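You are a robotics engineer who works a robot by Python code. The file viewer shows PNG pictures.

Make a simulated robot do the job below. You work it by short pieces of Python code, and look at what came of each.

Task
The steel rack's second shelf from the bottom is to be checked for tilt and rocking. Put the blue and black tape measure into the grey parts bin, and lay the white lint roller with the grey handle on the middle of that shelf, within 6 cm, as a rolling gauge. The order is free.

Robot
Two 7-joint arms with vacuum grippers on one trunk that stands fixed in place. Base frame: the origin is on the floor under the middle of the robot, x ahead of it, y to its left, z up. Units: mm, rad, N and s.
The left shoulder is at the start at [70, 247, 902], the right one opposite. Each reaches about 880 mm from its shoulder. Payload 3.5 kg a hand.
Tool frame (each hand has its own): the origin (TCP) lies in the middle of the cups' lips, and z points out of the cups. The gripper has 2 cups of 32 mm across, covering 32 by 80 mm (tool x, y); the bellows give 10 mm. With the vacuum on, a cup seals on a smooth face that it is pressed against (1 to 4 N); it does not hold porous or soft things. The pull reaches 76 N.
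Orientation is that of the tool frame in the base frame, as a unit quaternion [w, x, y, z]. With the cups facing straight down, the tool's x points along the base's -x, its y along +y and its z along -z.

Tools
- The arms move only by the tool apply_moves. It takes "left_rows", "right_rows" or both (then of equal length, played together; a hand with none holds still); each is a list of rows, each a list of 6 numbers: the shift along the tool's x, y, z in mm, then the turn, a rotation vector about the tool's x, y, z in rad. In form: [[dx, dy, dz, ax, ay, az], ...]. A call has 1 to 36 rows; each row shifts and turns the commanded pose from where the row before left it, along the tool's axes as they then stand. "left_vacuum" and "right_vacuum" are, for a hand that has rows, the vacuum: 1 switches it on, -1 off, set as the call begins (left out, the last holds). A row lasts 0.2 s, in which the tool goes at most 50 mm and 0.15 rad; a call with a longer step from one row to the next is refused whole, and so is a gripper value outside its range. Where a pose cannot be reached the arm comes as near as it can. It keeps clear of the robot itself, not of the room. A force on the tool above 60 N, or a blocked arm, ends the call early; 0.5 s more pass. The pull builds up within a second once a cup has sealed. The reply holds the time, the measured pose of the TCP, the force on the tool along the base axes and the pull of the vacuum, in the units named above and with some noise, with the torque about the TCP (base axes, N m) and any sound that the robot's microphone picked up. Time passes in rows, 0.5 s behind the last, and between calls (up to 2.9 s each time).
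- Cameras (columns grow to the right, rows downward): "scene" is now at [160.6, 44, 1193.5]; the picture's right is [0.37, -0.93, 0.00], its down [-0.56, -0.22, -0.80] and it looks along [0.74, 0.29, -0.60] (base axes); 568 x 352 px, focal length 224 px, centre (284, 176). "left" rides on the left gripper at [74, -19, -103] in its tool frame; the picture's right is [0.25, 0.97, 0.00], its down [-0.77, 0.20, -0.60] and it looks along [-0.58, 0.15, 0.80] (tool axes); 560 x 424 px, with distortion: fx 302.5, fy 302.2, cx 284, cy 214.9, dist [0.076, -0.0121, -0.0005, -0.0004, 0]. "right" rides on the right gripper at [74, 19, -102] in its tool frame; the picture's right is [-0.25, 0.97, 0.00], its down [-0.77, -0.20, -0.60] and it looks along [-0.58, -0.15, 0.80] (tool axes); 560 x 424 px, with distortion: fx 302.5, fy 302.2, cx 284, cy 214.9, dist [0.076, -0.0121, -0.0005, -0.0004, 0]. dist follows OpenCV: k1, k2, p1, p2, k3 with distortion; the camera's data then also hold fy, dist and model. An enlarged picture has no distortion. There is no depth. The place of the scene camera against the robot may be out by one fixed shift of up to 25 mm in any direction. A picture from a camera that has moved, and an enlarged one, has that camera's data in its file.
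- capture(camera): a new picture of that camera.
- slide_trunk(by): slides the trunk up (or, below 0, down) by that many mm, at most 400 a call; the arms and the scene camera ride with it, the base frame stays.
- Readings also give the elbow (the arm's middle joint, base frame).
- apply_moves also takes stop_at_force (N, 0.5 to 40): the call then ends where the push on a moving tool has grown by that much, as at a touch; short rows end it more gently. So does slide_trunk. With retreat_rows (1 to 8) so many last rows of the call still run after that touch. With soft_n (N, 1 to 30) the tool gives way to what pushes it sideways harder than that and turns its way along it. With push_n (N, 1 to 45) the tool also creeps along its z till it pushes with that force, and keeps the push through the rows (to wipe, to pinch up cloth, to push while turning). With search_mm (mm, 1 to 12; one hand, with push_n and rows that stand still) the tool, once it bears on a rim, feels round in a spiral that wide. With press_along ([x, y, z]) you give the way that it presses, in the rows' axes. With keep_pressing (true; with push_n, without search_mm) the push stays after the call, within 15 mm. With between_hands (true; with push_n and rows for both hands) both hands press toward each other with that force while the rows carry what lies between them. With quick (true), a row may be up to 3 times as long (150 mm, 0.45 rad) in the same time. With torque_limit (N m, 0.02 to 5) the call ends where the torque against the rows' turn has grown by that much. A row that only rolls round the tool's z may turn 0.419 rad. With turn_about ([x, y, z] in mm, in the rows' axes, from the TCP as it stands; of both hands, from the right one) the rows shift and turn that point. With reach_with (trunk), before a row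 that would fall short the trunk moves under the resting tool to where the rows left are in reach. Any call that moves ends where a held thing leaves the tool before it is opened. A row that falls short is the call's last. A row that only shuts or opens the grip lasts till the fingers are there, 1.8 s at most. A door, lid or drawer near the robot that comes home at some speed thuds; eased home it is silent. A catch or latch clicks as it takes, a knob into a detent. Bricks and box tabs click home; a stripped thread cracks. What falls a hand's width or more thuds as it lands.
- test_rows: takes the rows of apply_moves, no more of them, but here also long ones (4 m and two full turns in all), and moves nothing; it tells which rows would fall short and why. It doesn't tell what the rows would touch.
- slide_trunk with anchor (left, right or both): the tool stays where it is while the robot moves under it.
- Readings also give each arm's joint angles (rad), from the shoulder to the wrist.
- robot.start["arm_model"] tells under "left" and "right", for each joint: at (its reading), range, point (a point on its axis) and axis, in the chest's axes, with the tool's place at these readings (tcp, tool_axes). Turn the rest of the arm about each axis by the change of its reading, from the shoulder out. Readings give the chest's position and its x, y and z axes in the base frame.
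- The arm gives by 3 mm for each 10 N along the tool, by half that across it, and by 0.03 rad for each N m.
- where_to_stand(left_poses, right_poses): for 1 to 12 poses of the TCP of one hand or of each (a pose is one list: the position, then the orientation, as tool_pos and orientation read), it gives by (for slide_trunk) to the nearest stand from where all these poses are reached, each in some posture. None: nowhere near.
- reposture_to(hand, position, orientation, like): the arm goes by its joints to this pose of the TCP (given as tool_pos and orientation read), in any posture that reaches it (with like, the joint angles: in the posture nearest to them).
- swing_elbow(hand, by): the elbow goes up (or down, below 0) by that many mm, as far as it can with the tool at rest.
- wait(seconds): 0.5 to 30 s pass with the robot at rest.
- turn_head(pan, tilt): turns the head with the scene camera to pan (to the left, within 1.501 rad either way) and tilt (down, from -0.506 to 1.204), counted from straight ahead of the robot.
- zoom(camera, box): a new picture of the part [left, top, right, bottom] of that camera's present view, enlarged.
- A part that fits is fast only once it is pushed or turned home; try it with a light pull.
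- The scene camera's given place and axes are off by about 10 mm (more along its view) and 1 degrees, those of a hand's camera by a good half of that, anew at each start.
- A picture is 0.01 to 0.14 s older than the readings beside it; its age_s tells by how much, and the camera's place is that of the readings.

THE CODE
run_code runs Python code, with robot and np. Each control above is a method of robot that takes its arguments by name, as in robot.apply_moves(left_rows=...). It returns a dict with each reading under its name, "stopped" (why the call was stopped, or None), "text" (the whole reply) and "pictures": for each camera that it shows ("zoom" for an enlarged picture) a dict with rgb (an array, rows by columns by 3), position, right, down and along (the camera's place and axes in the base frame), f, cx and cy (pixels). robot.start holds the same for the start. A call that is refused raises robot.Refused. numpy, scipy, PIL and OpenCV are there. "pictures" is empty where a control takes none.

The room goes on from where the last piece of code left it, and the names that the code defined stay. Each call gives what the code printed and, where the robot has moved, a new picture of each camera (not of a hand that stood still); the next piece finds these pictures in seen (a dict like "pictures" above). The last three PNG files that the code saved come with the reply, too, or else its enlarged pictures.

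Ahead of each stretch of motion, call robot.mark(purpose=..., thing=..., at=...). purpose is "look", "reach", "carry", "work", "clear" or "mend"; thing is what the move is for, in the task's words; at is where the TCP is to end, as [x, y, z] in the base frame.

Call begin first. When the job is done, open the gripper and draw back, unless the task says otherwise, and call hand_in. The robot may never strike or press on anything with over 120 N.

Request:
begin()

```text
The code runs in /workdir/runs/start0.
t: 0.0
left_tool_pos: [382.8, 507.2, 970.2]
left_orientation: [0.0, -0.001, 1.0, 0.001]
left_contact_force: [0.6, -0.1, 0.3]
left_wrist_torque: [-0.02, 0.0, -0.01]
left_pull: 0.0
left_joint angles: [2.861, -0.021, -0.998, 1.758, -0.668, -1.166, -0.351]
left_elbow: [183.7, 264.5, 1240.1]
right_tool_pos: [459.3, 6.7, 1041.7]
right_orientation: [0.0, 0.001, 1.0, 0.0]
right_contact_force: [0.6, -0.8, -0.4]
right_wrist_torque: [-0.01, 0.02, 0.01]
right_pull: 0.0
right_joint angles: [2.892, -0.147, 0.642, 1.384, 0.328, -1.464, 0.328]
right_elbow: [178.9, -179.7, 1235.1]
trunk travel left (down, up): [-398.0, 442.0]
chest position: [-0.0, 0.4, 902.2]
chest axes: [[1.0, 0.0004, -0.0001], [-0.0004, 1.0, -0.0002], [0.0001, 0.0002, 1.0]]
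head pan, tilt: [0.377, 0.649]
at 0 s; pictures: scene, right, left
```

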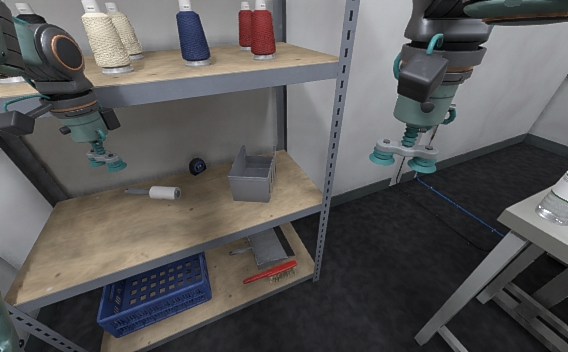

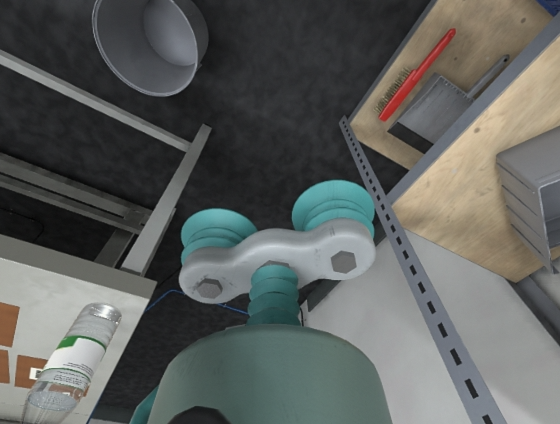

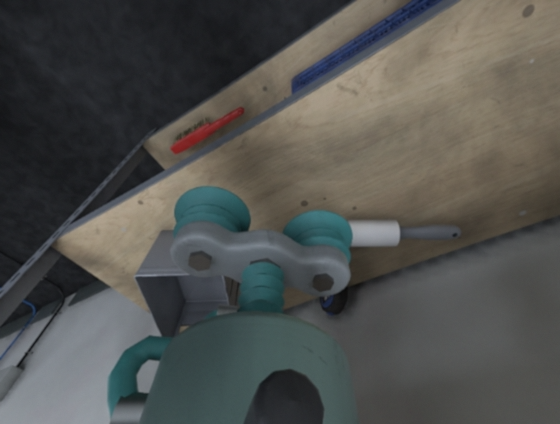

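```python
print(robot.start.keys())
for k,v in robot.start['pictures'].items():
    print(k,{a:b for a,b in v.items() if a!='rgb'})
print(robot.start['arm_model'])
from PIL import Image
S0=robot.start['pictures']
z1=robot.zoom(camera='scene',box=[110,130,300,230])
z2=robot.zoom(camera='scene',box=[0,100,340,352])
z3=robot.zoom(camera='left',box=[290,190,480,330])
for z in (z1,z2,z3):
    p=z['pictures']['zoom']; print({a:b for a,b in p.items() if a!='rgb'},p['rgb'].shape)
```

```text
dict_keys(['stopped', 'text', 't', 'left_tool_pos', 'left_orientation', 'left_contact_force', 'left_wrist_torque', 'left_pull', 'left_joint angles', 'left_elbow', 'right_tool_pos', 'right_orientation', 'right_contact_force', 'right_wrist_torque', 'right_pull', 'right_joint angles', 'right_elbow', 'trunk travel left (down, up)', 'chest position', 'chest axes', 'head pan, tilt', 'pictures', 'arm_model'])
scene {'position': array([ 160.6,   44. , 1193.5]), 'right': array([ 3.687e-01, -9.295e-01,  1.000e-04]), 'down': array([-0.5621, -0.2231, -0.7964]), 'along': array([ 0.7403,  0.2936, -0.6048]), 'f': 224.1, 'cx': 284.0, 'cy': 176.0, 'age_s': 0.044}
right {'position': array([ 385.3,   26.1, 1143. ]), 'right': array([ 2.519e-01,  9.677e-01, -1.000e-04]), 'down': array([ 0.7717, -0.2008,  0.6035]), 'along': array([ 0.584 , -0.1522, -0.7974]), 'f': 302.5, 'cx': 284.0, 'cy': 214.9, 'fy': 302.2, 'dist': array([ 0.076 , -0.0121, -0.0005, -0.0004,  0.    ]), 'model': 'radial', 'age_s': 0.049}
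left {'position': array([ 309.3,  488.3, 1072.2]), 'right': array([-2.537e-01,  9.673e-01, -2.000e-04]), 'down': array([0.7705, 0.2021, 0.6044]), 'along': array([ 0.5847,  0.1532, -0.7967]), 'f': 302.5, 'cx': 284.0, 'cy': 214.9, 'fy': 302.2, 'dist': array([ 0.076 , -0.0121, -0.0005, -0.0004,  0.    ]), 'model': 'radial', 'age_s': 0.049}
{'left': {'at': [2.86059, -0.02094, -0.99885, 1.75702, -0.66898, -1.1664, -0.34994], 'range': [[-1.15192, 2.96706], [-0.40143, 2.56563], [-2.56563, 2.56563], [0.03491, 2.51327], [-1.46608, 1.46608], [-2.00713, 2.00713], [-3.00197, 3.00197]], 'point': [[69.9, 174.1, 0.1], [69.9, 246.6, 0.1], [99.6, 244.3, 103.1], [185.2, 265.1, 339.1], [315.7, 481.9, 288.7], [382.8, 506.4, 258.2], [382.8, 506.4, 203.2]], 'axis': [[0.0, -1.0, -0.0002], [-0.9608, 0.0, 0.2772], [-0.2771, 0.0211, -0.9606], [-0.8047, 0.5412, 0.2441], [0.3695, 0.1349, 0.9194], [0.3431, -0.9393, -0.0001], [-0.0001, -0.0002, 1.0]], 'slides': [False, False, False, False, False, False, False], 'tcp': [382.8, 506.4, 68.2], 'tool_axes': [[-1.0, -0.0002, -0.0001], [-0.0002, 1.0, 0.0002], [0.0001, 0.0002, -1.0]]}, 'right': {'at': [2.89131, -0.14713, 0.64193, 1.38474, 0.32865, -1.46363, 0.32812], 'range': [[-1.15192, 2.96706], [-0.40143, 2.56563], [-2.56563, 2.56563], [0.03491, 2.51327], [-1.46608, 1.46608], [-2.00713, 2.00713], [-3.00197, 3.00197]], 'point': [[69.9, -174.3, 0.1], [69.9, -246.8, 0.0], [96.1, -231.2, 102.8], [180.8, -176.1, 333.6], [385.3, -19.1, 338.7], [458.5, 5.9, 330.4], [458.5, 5.9, 275.4]], 'axis': [[0.0, -1.0, -0.0002], [0.9689, 0.0, -0.2475], [0.2448, 0.1464, 0.9584], [-0.6092, 0.7922, 0.0346], [-0.1011, -0.0344, -0.9943], [0.3227, -0.9465, -0.0001], [0.0002, 0.0002, -1.0]], 'slides': [False, False, False, False, False, False, False], 'tcp': [458.5, 5.9, 140.4], 'tool_axes':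 [[-1.0, -0.0004, -0.0002], [-0.0004, 1.0, 0.0002], [0.0002, 0.0002, -1.0]]}}
{'position': array([ 160.6,   44. , 1193.5]), 'right': array([ 3.687e-01, -9.295e-01,  1.000e-04]), 'down': array([-0.5621, -0.2231, -0.7964]), 'along': array([ 0.7403,  0.2936, -0.6048]), 'f': 670.0, 'cx': 520.2, 'cy': 164.0, 'age_s': 0.044} (352, 568, 3)
{'position': array([ 160.6,   44. , 1193.5]), 'right': array([ 3.687e-01, -9.295e-01,  1.000e-04]), 'down': array([-0.5621, -0.2231, -0.7964]), 'along': array([ 0.7403,  0.2936, -0.6048]), 'f': 313.1, 'cx': 396.7, 'cy': 106.2, 'age_s': 0.044} (352, 568, 3)
{'position': array([ 309.3,  488.3, 1072.2]), 'right': array([-2.537e-01,  9.673e-01, -2.000e-04]), 'down': array([0.7705, 0.2021, 0.6044]), 'along': array([ 0.5847,  0.1532, -0.7967]), 'f': 914.1, 'cx': -17.2, 'cy': 75.2, 'age_s': 0.049} (420, 560, 3)
at 0 s; pictures: 002_zoom.png, 003_zoom.png, 004_zoom.png
```

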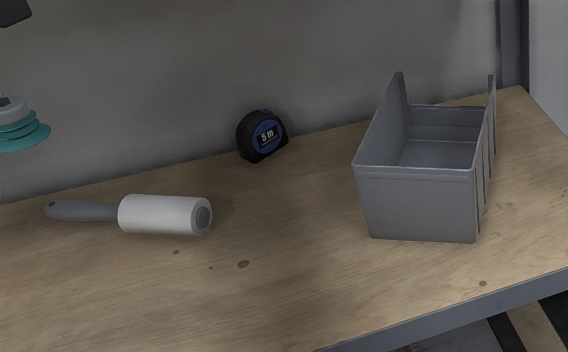

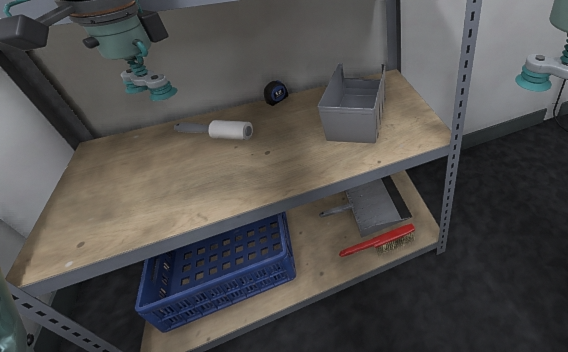

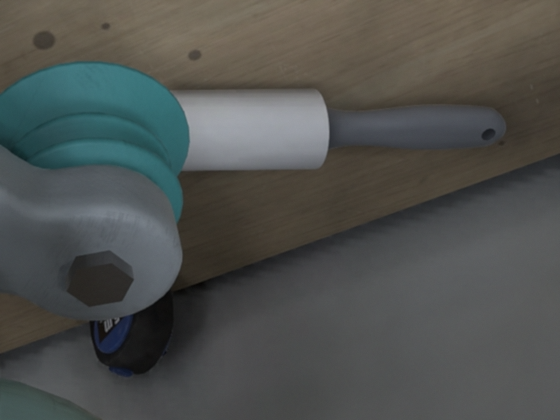

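```python
import cv2
def ray(p,u,v):
    if 'dist' in p and p.get('dist') is not None:
        K=np.array([[p['f'],0,p['cx']],[0,p.get('fy',p['f']),p['cy']],[0,0,1]])
        x,y=cv2.undistortPoints(np.array([[[u,v]]],float),K,np.array(p['dist'],float))[0,0]
    else:
        x=(u-p['cx'])/p['f'];y=(v-p['cy'])/p.get('fy',p['f'])
    d=p['right']*x+p['down']*y+p['along']
    return np.array(p['position'],float),d/np.linalg.norm(d)
def tri(*rs):
    A=np.zeros((3,3));b=np.zeros(3)
    for o,d in rs:
        M=np.eye(3)-np.outer(d,d);A+=M;b+=M@o
    X=np.linalg.solve(A,b)
    return X,[round(float(np.linalg.norm(np.cross(X-o,d))),1) for o,d in rs]
def onz(r,z):
    o,d=r;return o+d*(z-o[2])/d[2]
def proj(p,X):
    d=np.array(X,float)-p['position'];x=d@p['right'];y=d@p['down'];z=d@p['along']
    if 'dist' in p and p.get('dist') is not None:
        K=np.array([[p['f'],0,p['cx']],[0,p.get('fy',p['f']),p['cy']],[0,0,1]])
        return cv2.projectPoints(np.array([[x,y,z]]),np.zeros(3),np.zeros(3),K,np.array(p['dist'],float))[0][0,0]
    return np.array([p['cx']+p['f']*x/z,p['cy']+p.get('fy',p['f'])*y/z])
def Z(cam,box):
    return robot.zoom(camera=cam,box=box)['pictures']['zoom']
def save(p,name,s=2):
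    im=Image.fromarray(p['rgb']);im=im.resize((im.width*s,im.height*s),Image.LANCZOS);im.save(name)
np.set_printoptions(precision=3,suppress=True)
save(S0['scene'],'a.png',3);save(S0['left'],'b.png',3);save(S0['right'],'c.png',3)
```

```text
at 0 s; pictures: a.png, b.png, c.png
```

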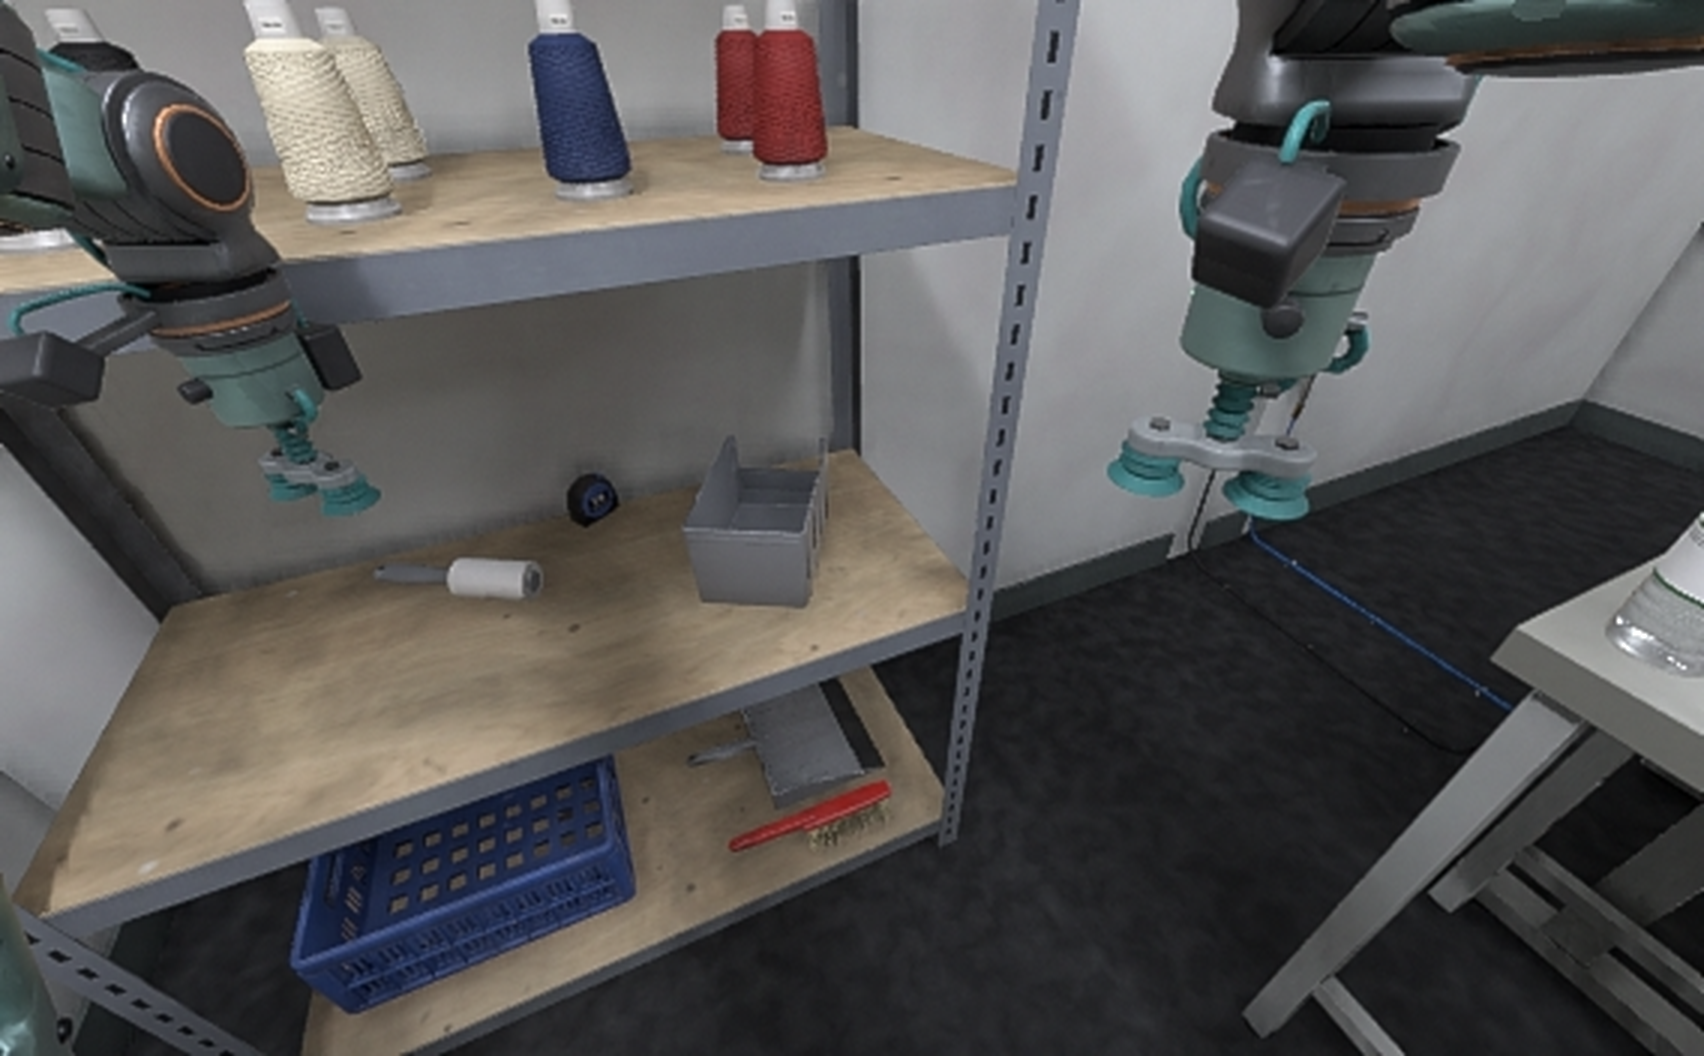

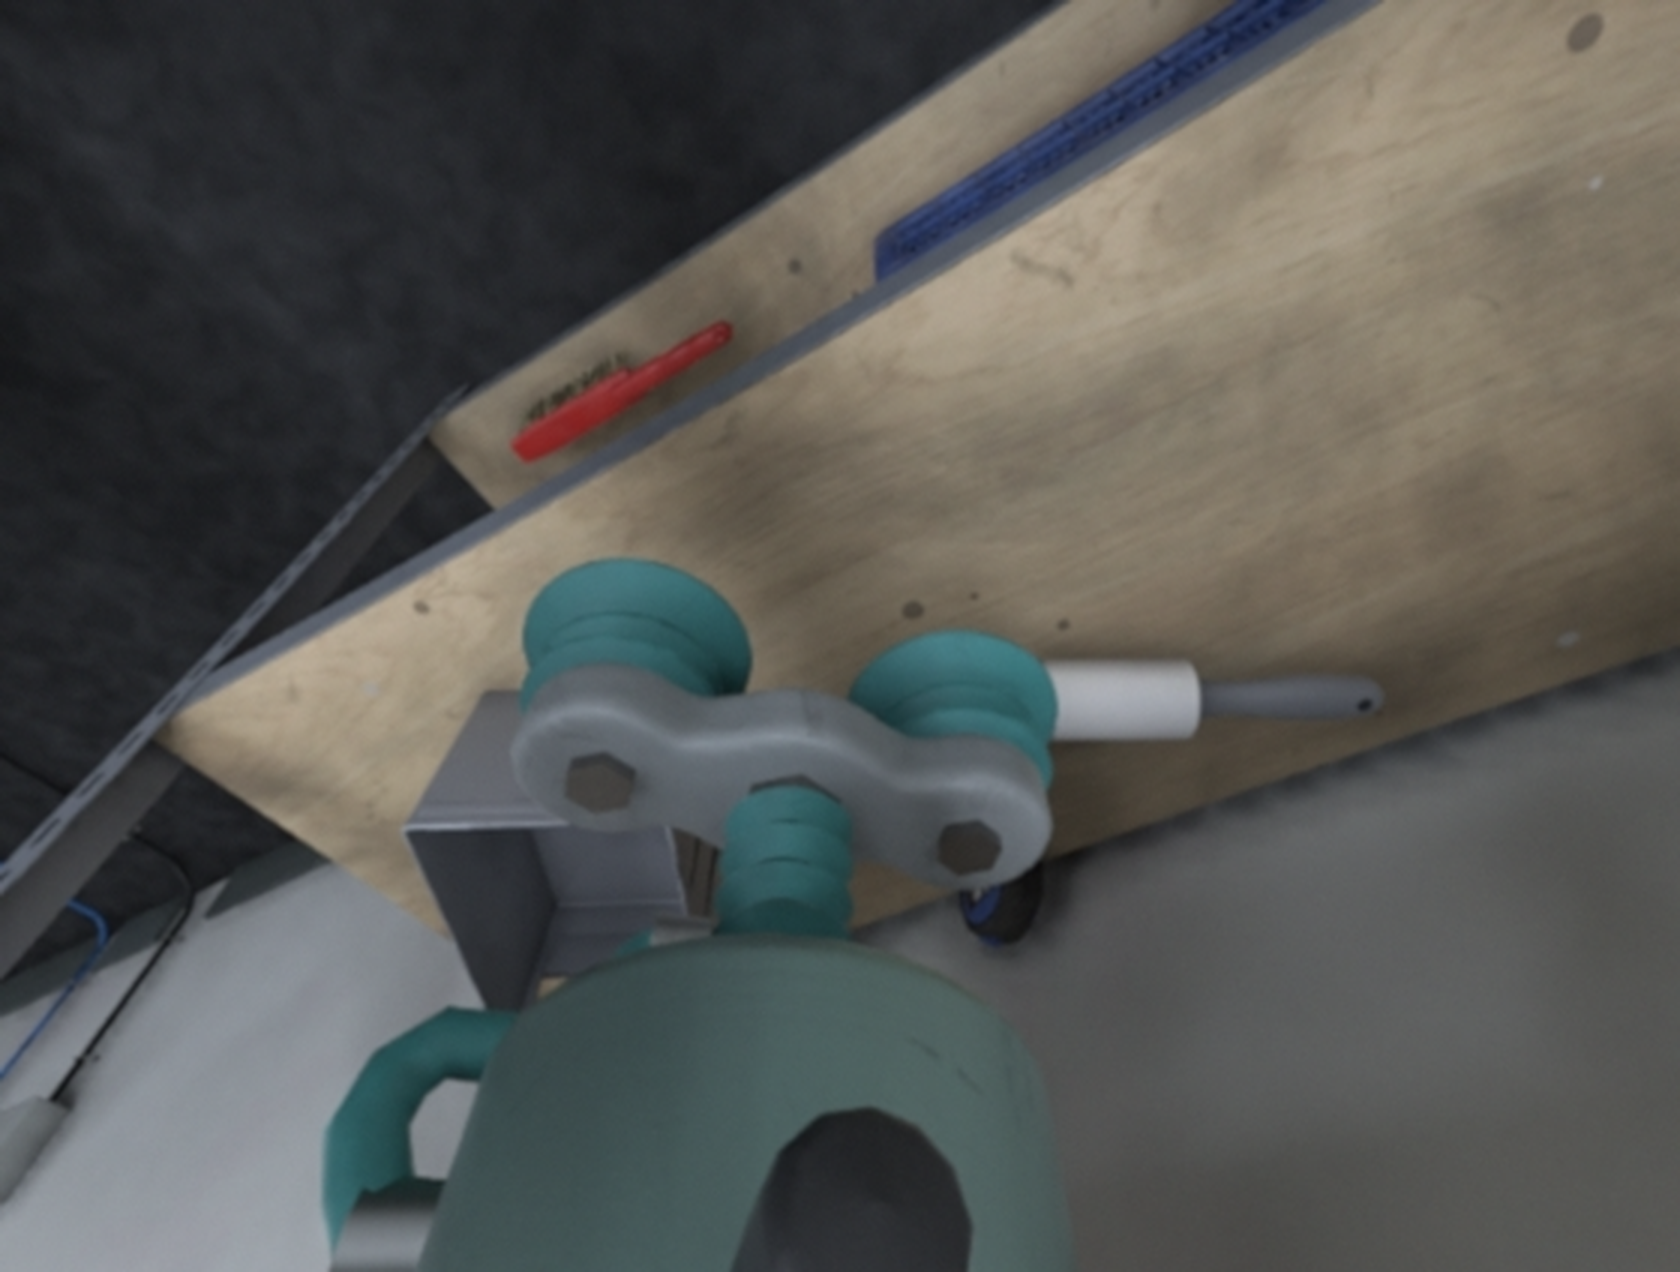

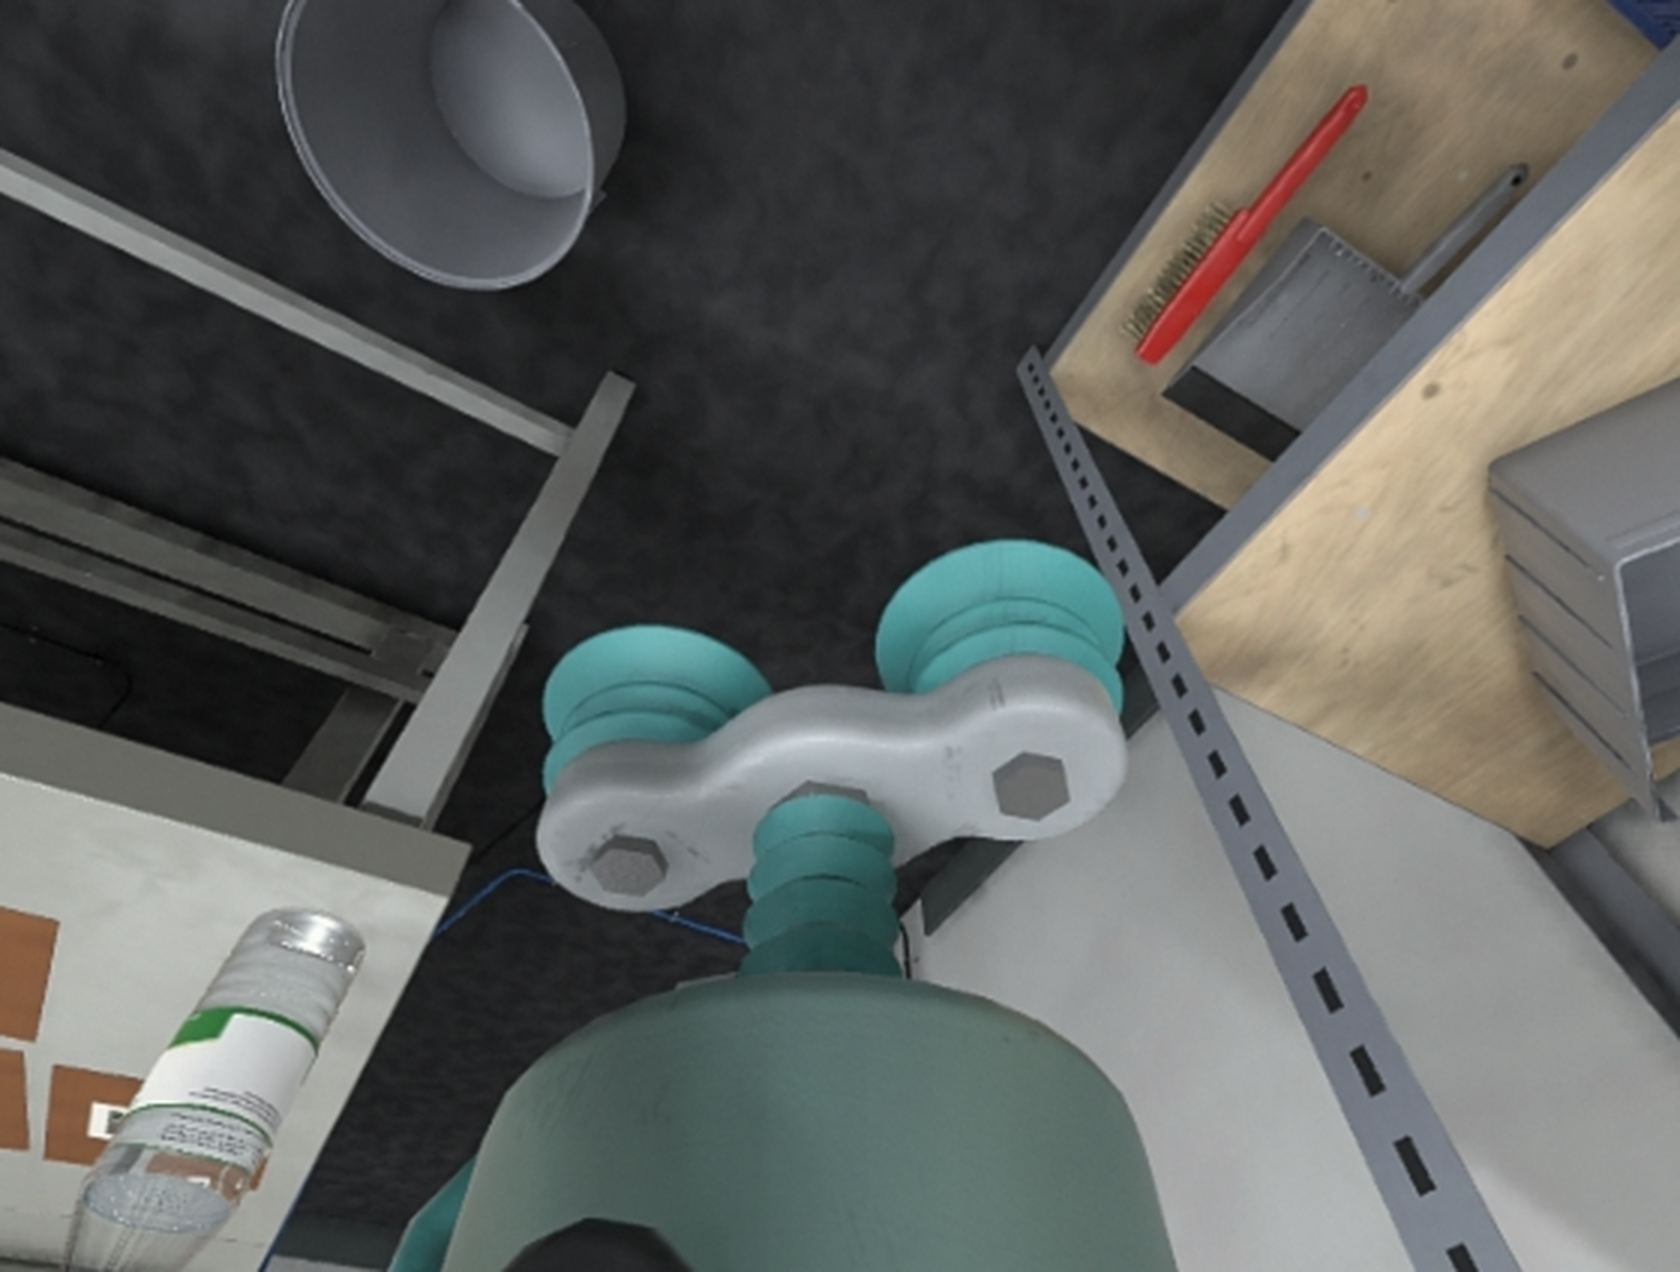

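```python
F={'A':dict(scene=(814,648),left=(421,607),right=(1431,390)),
'B':dict(scene=(574,628),left=(912,609)),
'C':dict(scene=(506,616),left=(1063,625)),
'D':dict(scene=(173,825),left=(1585,32)),
'W':dict(scene=(293,594),left=(1568,638)),
'W2':dict(left=(370,688),right=(1363,513)),
'hole':dict(scene=(381,570),left=(1365,704)),
'brush':dict(scene=(731,846),left=(728,328),right=(1361,90)),
'K':dict(scene=(691,888),left=(795,266),right=(1570,61)),
'binc':dict(scene=(808,533),left=(406,828),right=(1620,560)),
'BR':dict(scene=(853,450),right=(1548,848)),
}
for k,f in F.items():
    print(k,*tri(*[ray(S0[c],u/3,v/3) for c,(u,v) in f.items()]))
    if len(f)==3: print('   LR',*tri(*[ray(S0[c],u/3,v/3) for c,(u,v) in f.items() if c!='scene']))
zt=Z('scene',[170,148,226,184]); zb=Z('scene',[205,138,305,208]); zr=Z('scene',[115,168,195,218])
save(zt,'a.png');save(zb,'b.png');save(zr,'c.png')
```

```text
A [690.742 308.206 582.566] [20.2, 14.8, 8.8]
   LR [689.887 311.601 599.682] [4.7, 4.7]
B [625.073 617.929 558.066] [17.7, 17.7]
C [614.39  724.575 552.144] [18.6, 18.6]
D [254.412 861.837 498.661] [8.1, 8.1]
W [ 577.142 1143.811  477.442] [17.9, 17.9]
W2 [766.341 279.289 600.669] [3.8, 3.8]
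hole [610.935 943.442 570.839] [20.9, 20.9]
brush [622.926 444.105 125.248] [19.8, 17.5, 10.9]
   LR [621.078 443.659 160.506] [7.8, 7.8]
K [543.033 481.121 256.789] [88.7, 19.7, 88.9]
   LR [550.939 496.07  340.807] [42.3, 42.3]
binc [747.812 343.379 710.671] [20.3, 13.3, 10.4]
   LR [743.884 348.598 724.945] [4.2, 4.2]
BR [1104.873  421.031  611.558] [17.1, 17.1]
at 0 s; pictures: a.png, b.png, c.png
```

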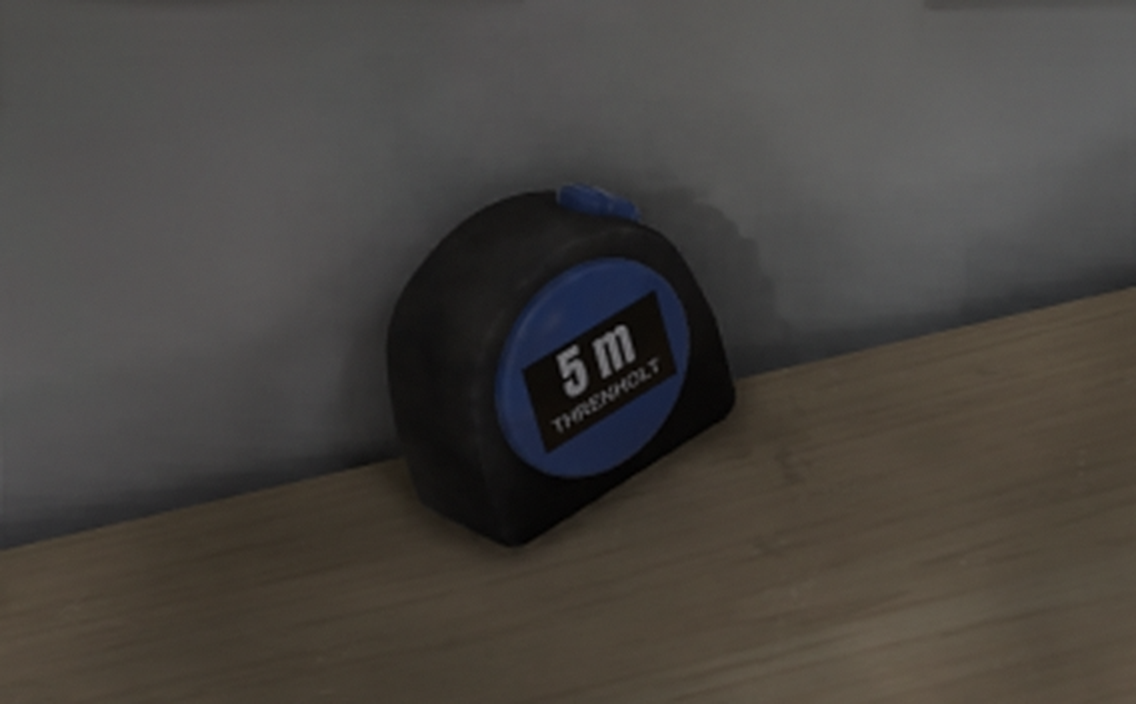

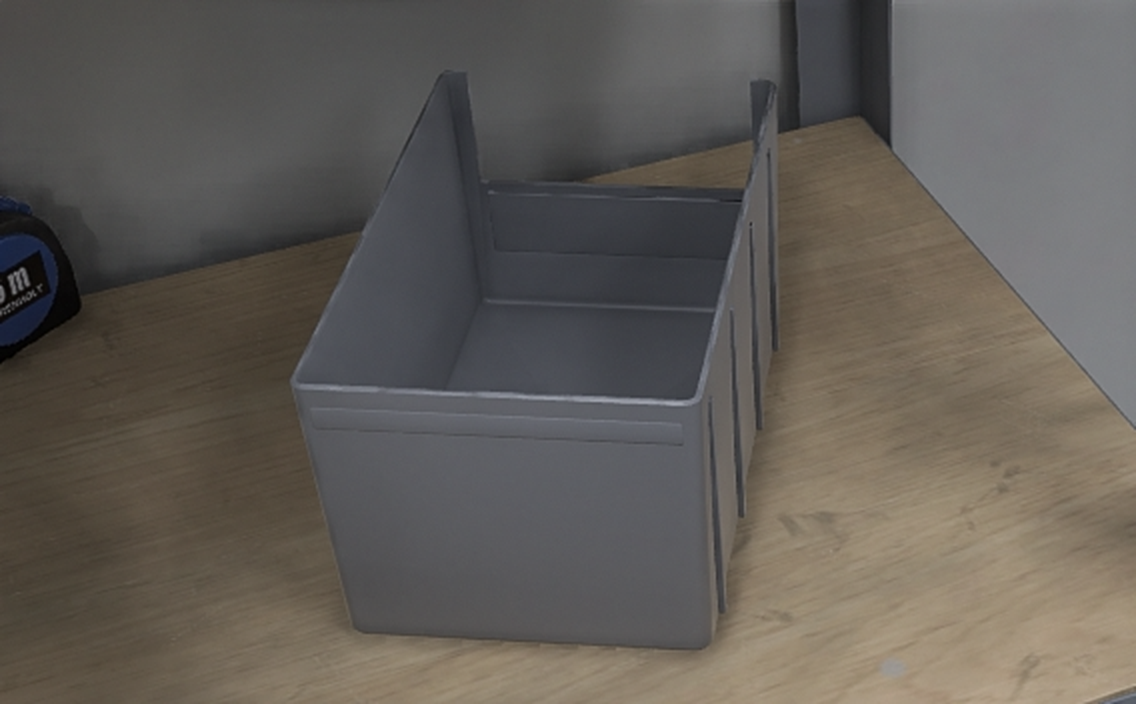

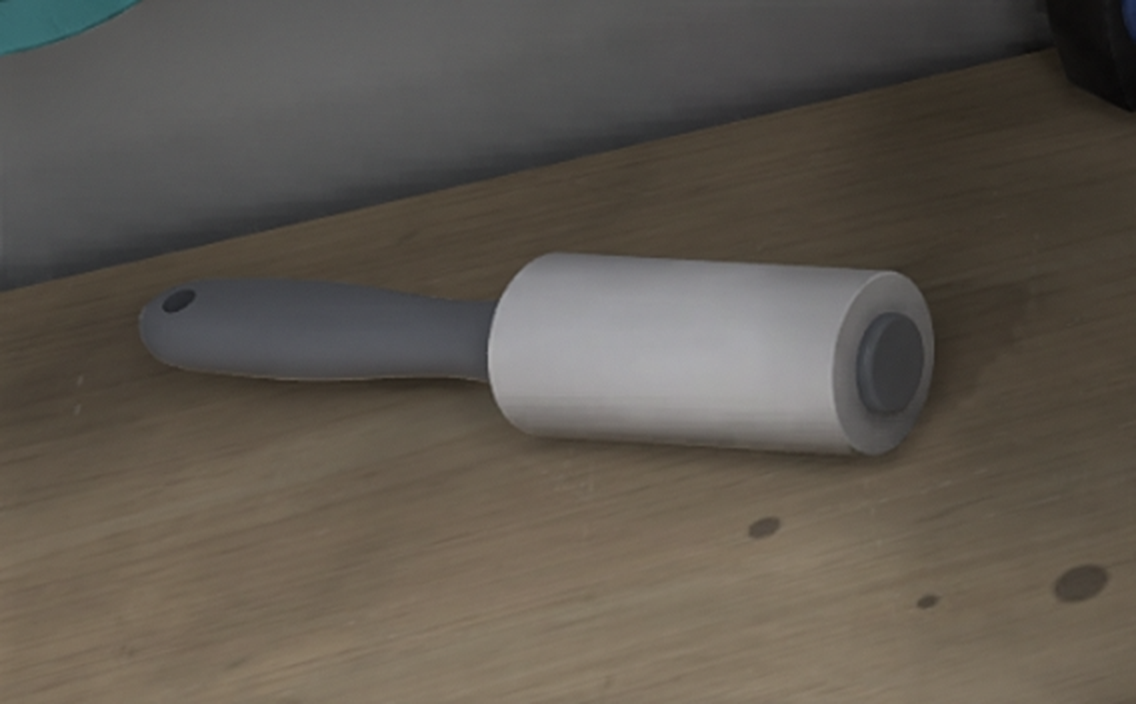

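```python
zc1=Z('scene',[355,125,450,184]); zc2=Z('scene',[75,135,140,176]); zc3=Z('scene',[0,190,200,314])
save(zc1,'a.png');save(zc2,'b.png');save(zc3,'c.png')
```

```text
at 0 s; pictures: a.png, b.png, c.png
```

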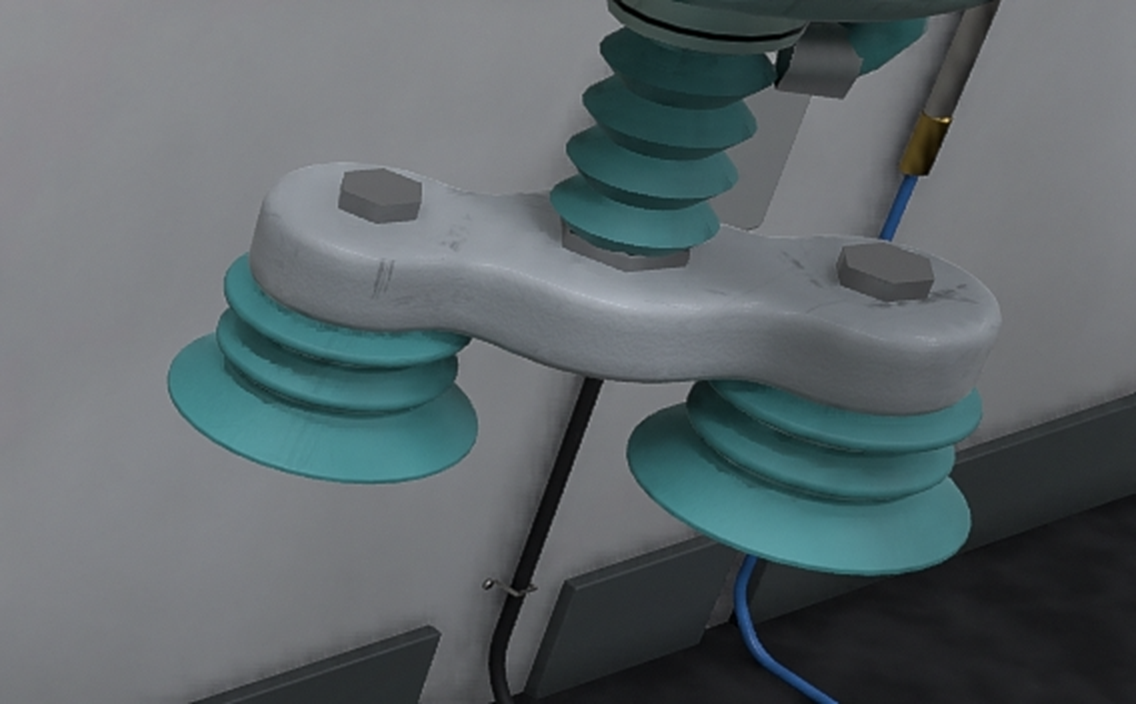

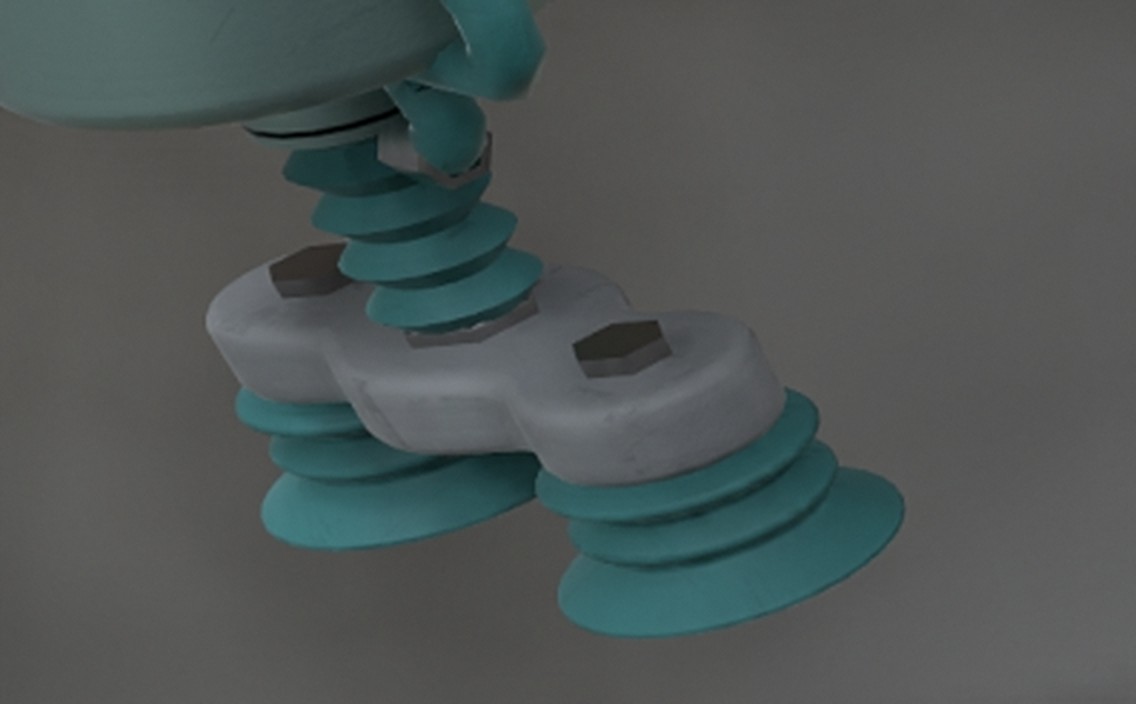

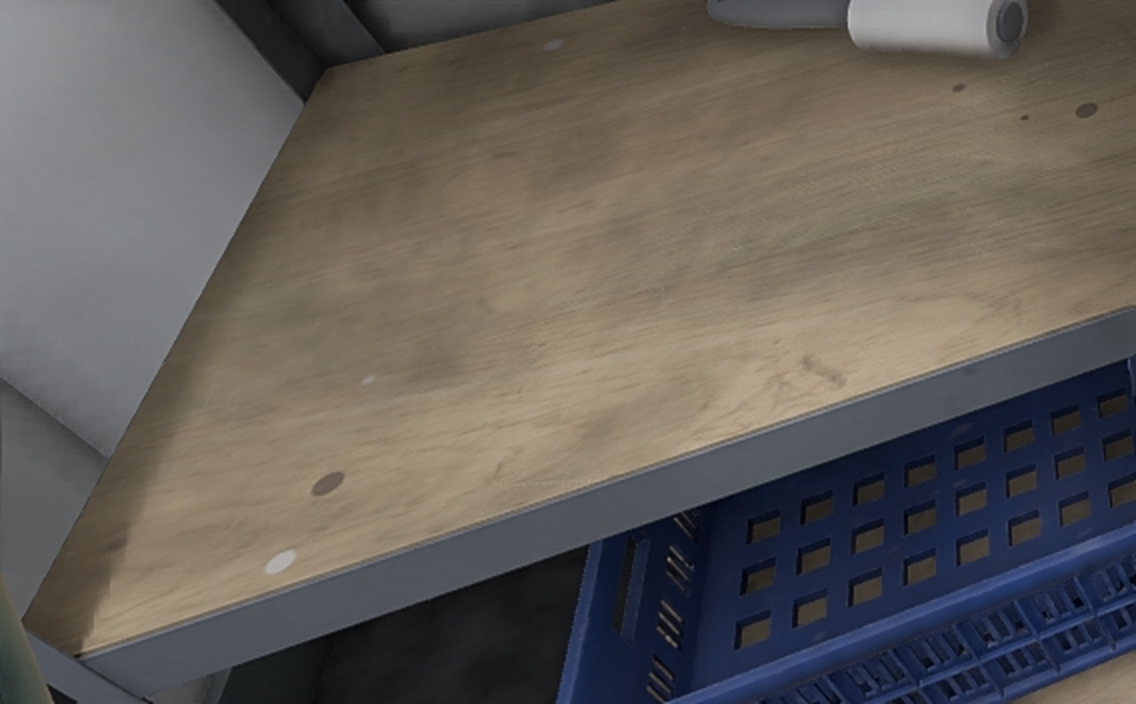

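```python
zl1=Z('left',[280,0,560,230]); zl2=Z('left',[30,150,250,340]); zr1=Z('right',[350,100,560,300])
save(zl1,'a.png');save(zl2,'b.png');save(zr1,'c.png')
```

```text
at 0 s; pictures: a.png, b.png, c.png
```

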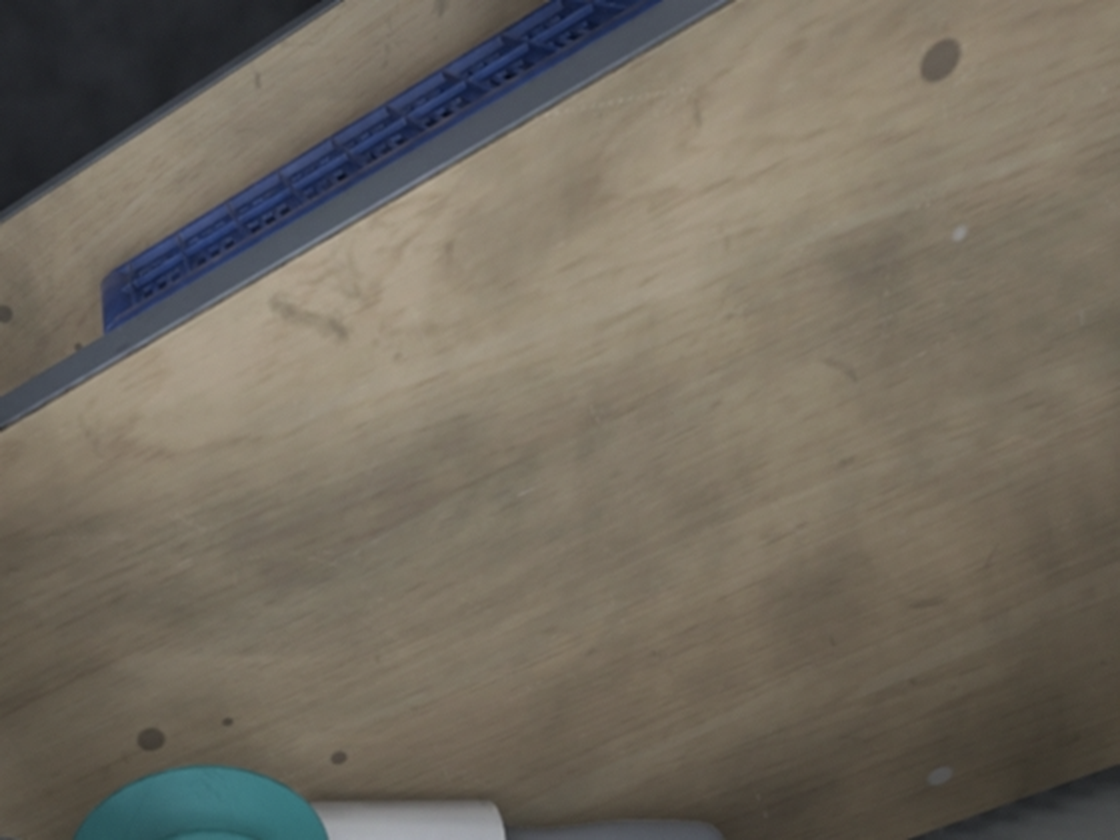

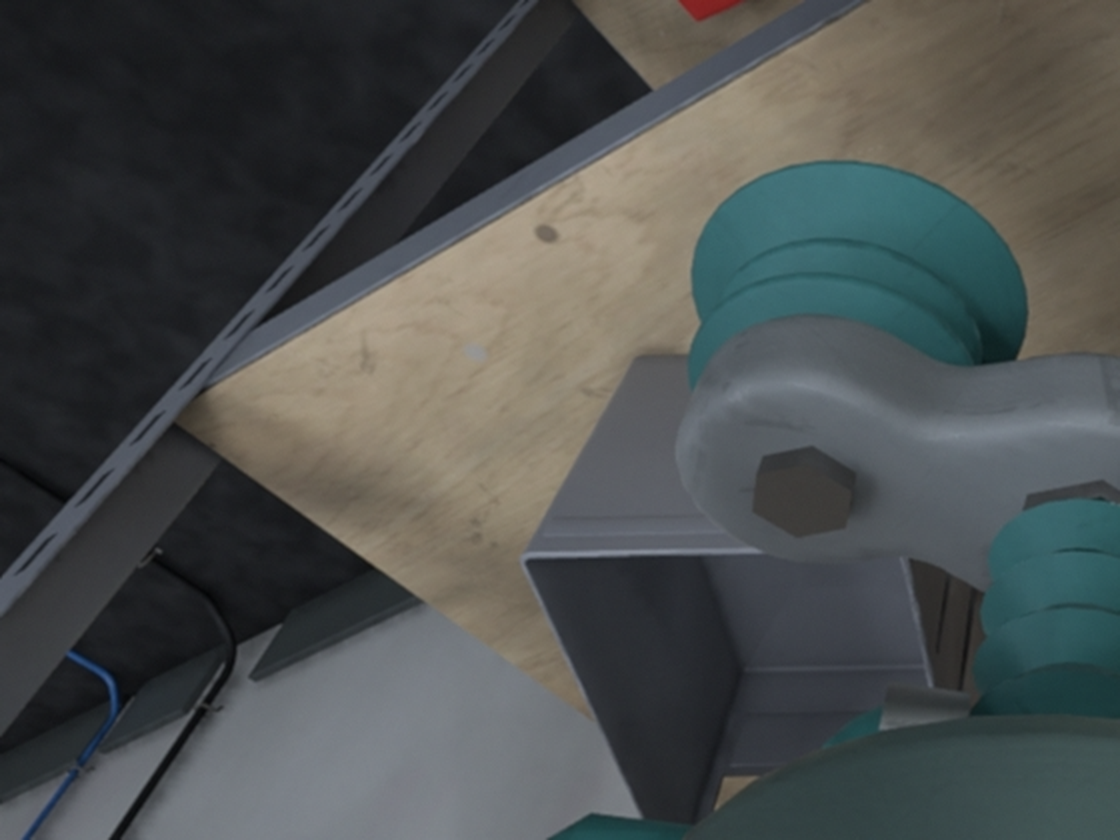

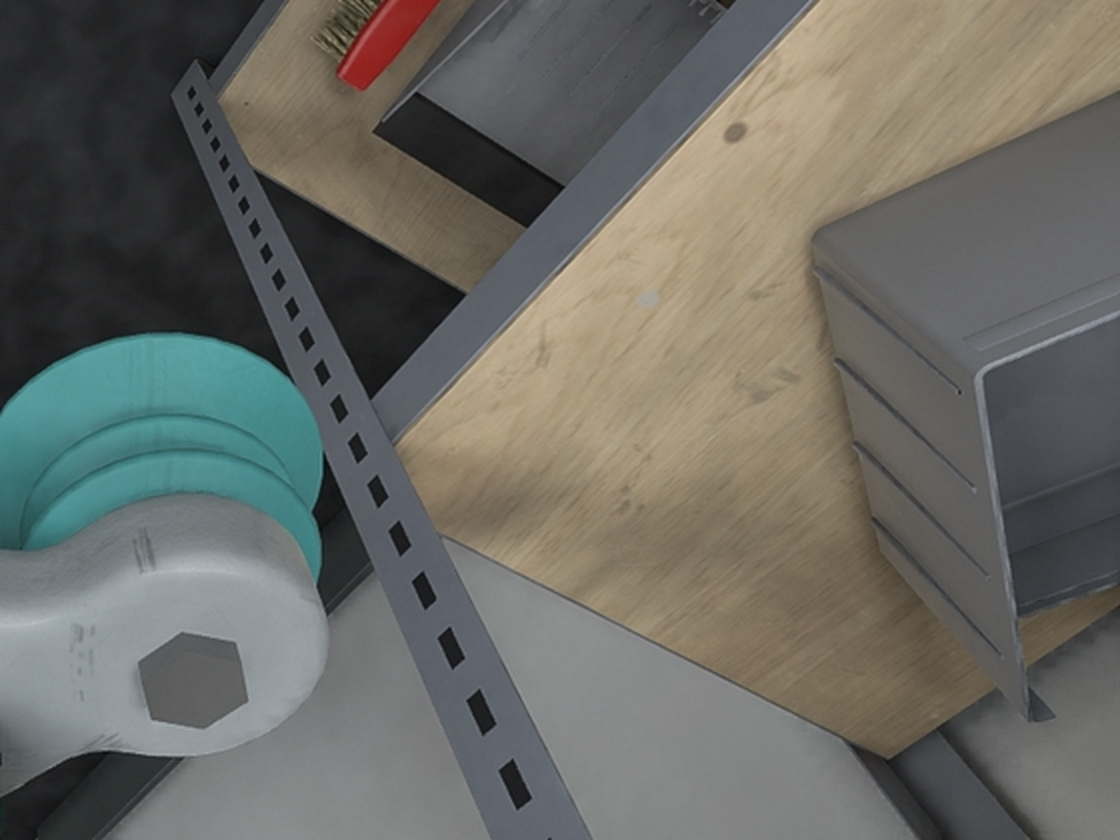

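```python
from scipy.spatial.transform import Rotation as Rot
from scipy.optimize import least_squares
def q2R(q): return Rot.from_quat([q[1],q[2],q[3],q[0]]).as_matrix()
def R2q(R):
    q=Rot.from_matrix(R).as_quat(); return [float(q[3]),float(q[0]),float(q[1]),float(q[2])]
def corr(p,c):
    q=dict(p);R=np.array([p['right'],p['down'],p['along']]).T
    q['position']=np.array(p['position'])+R@c[:3]
    R2=R@Rot.from_rotvec(c[3:6]).as_matrix()
    q['right'],q['down'],q['along']=R2.T
    return q
st=robot.start
PL=(np.array(st['left_tool_pos']),q2R(st['left_orientation']));PR=(np.array(st['right_tool_pos']),q2R(st['right_orientation']))
# obs: name -> list (cam,pic,u,v,scale)
OB={
'A':[('scene',S0['scene'],814,648,3),('left',zl2,546,233,2),('right',zr1,735,132,2)],
'W2':[('scene',zb,892,667,2),('left',zl2,475,352,2),('right',zr1,648,298,2)],
'B':[('scene',zr,1081,583,2),('left',zl1,150,739,2)],
'B2':[('scene',zr,928,602,2),('left',zl1,227,721,2)],
'C':[('scene',zr,764,527,2),('left',zl1,339,758,2)],
'D':[('scene',zc3,328,483,2),('left',zl1,940,60,2)],
'W':[('scene',zc3,553,45,2),('left',zl1,940,776,2)],
'W3':[('scene',zc3,368,380,2),('left',zl1,960,233,2)],
'BR':[('scene',zb,861,116,2),('right',zr1,889,759,2)],
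}
OB3={'binc':[('scene',zb,697,402,2),('left',zl2,526,556,2),('right',zr1,979,372,2)],
'hole':[('scene',zr,179,300,2),('left',z3['pictures']['zoom'],488.5,134,1)],
}
CIR=[('scene',zc1,PR,24,2,[(168,380),(200,430),(290,473),(380,484),(450,467),(478,428),(195,341)]),
('scene',zc1,PR,-24,2,[(627,452),(660,505),(750,555),(860,576),(940,560),(971,520),(660,411)]),
('scene',zc2,PL,-24,2,[(558,595),(590,628),(650,637),(750,620),(850,572),(905,510),(870,471)]),
('scene',zc2,PL,24,2,[(261,515),(290,543),(340,550),(450,530),(530,499)]),
('left',zl2,PL,-24,2,[(692,275),(730,196),(835,161),(940,188),(1010,255),(1028,310)]),
('left',S0['left'],PL,24,3,[(852,693),(890,650),(960,632),(1020,645),(1056,700)]),
('right',zr1,PR,24,2,[(0,410),(80,349),(165,332),(250,352),(310,410),(323,460)]),
('right',S0['right'],PR,-24,3,[(543,700),(580,644),(650,625),(720,643),(770,690)])]
BOL=[('scene',zc1,PR,24,2,(381,186)),('scene',zc1,PR,-24,2,(886,263)),('scene',zc2,PL,-24,2,(617,340)),('scene',zc2,PL,24,2,(312,263)),
('left',zl2,PL,-24,2,(803,497)),('left',S0['left'],PL,24,3,(969,849)),('right',zr1,PR,24,2,(193,686)),('right',S0['right'],PR,-24,3,(630,868))]
cams=['scene','left','right']
def solveBA(verbose=True):
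    n2=list(OB);n3=list(OB3)
    def res(x):
        C={c:x[6*i:6*i+6] for i,c in enumerate(cams)}
        h,hb,rc,zc=x[18:22];r=[];k=22
        for n in n2+n3:
            if n in OB: X=np.array([x[k],x[k+1],h]);k+=2;o=OB[n]
            else: X=x[k:k+3];k+=3;o=OB3[n]
            for c,p,u,v,s in o:
                r+=list((proj(corr(p,C[c]),X)-np.array([u,v])/s)/p['f']/0.002)
        for c,p,P,y,s,pts in CIR:
            pc=corr(p,C[c])
            for u,v in pts:
                o,d=ray(pc,u/s,v/s);o=P[1].T@(o-P[0]);d=P[1].T@d
                X=o+d*(zc-o[2])/d[2]
                r.append((np.hypot(X[0],X[1]-y)-rc)/1.5)
        for c,p,P,y,s,(u,v) in BOL:
            X=P[0]+P[1]@np.array([0,y,-hb]);pc=corr(p,C[c])
            r+=list((proj(pc,X)-np.array([u,v])/s)/p['f']*((X-pc['position'])@pc['along'])/0.8)
        r+=list(C['scene'][:3]/18)+list(C['scene'][3:]/0.015)
        for c in cams[1:]: r+=list(C[c][:3]/5)+list(C[c][3:]/0.008)
        r+=[(rc-16)/0.5,zc/0.7]
        return np.array(r)
    x0=[0]*18+[600,30,16,0]
    for n in n2:
        c,p,u,v,s=OB[n][0];x0+=list(onz(ray(p,u/s,v/s),600)[:2])
    for n in n3: x0+=list(tri(*[ray(p,u/s,v/s) for c,p,u,v,s in OB3[n]])[0])
    so=least_squares(res,np.array(x0,float),x_scale='jac')
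    x=so.x;cov=np.linalg.inv(so.jac.T@so.jac);sd=np.sqrt(np.diag(cov))
    C={c:x[6*i:6*i+6] for i,c in enumerate(cams)}
    P={};k=22
    for n in n2: P[n]=np.array([x[k],x[k+1],x[18]]);k+=2
    for n in n3: P[n]=x[k:k+3];k+=3
    if verbose:
        print('cost',so.cost,len(so.fun),'max',abs(so.fun).max());print(C);print(x[18:22],sd[18:22])
        for n in P: print(n,P[n])
    return C,x[18],P
CC,H,PT=solveBA()
def R_(c,p,u,v,s=2): return ray(corr(p,CC[c]),u/s,v/s)
print('corners')
for n,r in dict(BL=R_('scene',zc3,327,68),FLish=R_('scene',zc3,22,628),FL2=R_('scene',zc3,77,656),Fm=R_('scene',zc3,1130,307),BR=R_('scene',zb,861,116),FR=R_('left',zl2,178,424),FR2=R_('left',zl2,203,388),FR3=R_('right',zr1,396,443),Rr=R_('right',zr1,443,535)).items(): print(n,onz(r,H))
print('tape',[onz(R_('scene',zt,*a),H) for a in [(420,505),(513,549),(735,410)]])
print('bin',[onz(R_('scene',zb,*a),H) for a in [(355,632),(708,650),(775,352),(484,302)]])
```

```text
cost 9.817990246583397 134 max 1.9813835451556048
{'scene': array([ -7.659, -19.861,   6.025,   0.009,  -0.006,   0.014]), 'left': array([ 6.93 , -6.789, -9.907,  0.003,  0.004,  0.   ]), 'right': array([ 3.2  , -4.761,  0.506,  0.004,  0.002,  0.013])}
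[598.919  26.94   16.305   0.028] [3.326 0.818 0.259 0.687]
A [683.865 316.441 598.919]
W2 [760.815 284.098 598.919]
B [607.055 615.826 598.919]
B2 [586.669 650.071 598.919]
C [593.682 713.707 598.919]
D [254.742 801.046 598.919]
W [ 524.486 1023.078  598.919]
W3 [300.653 847.905 598.919]
BR [1150.126  451.768  598.919]
binc [743.036 351.931 721.891]
hole [581.532 902.166 634.801]
corners
BL [ 450.568 1150.93   598.919]
FLish [158.111 856.258 598.919]
FL2 [160.398 816.197 598.919]
Fm [488.606 486.756 598.919]
BR [1149.532  449.883  598.919]
FR [843.338 145.121 598.919]
FR2 [815.771 160.361 598.919]
FR3 [815.171 162.415 598.919]
Rr [884.928 183.925 598.919]
tape [array([792.597, 776.734, 598.919]), array([786.033, 744.2  , 598.919]), array([851.488, 730.692, 598.919])]
bin [array([705.27 , 489.704, 598.919]), array([744.841, 355.004, 598.919]), array([935.612, 408.339, 598.919]), array([924.892, 554.096, 598.919])]
at 0 s; pictures: none, as the robot has not moved
```

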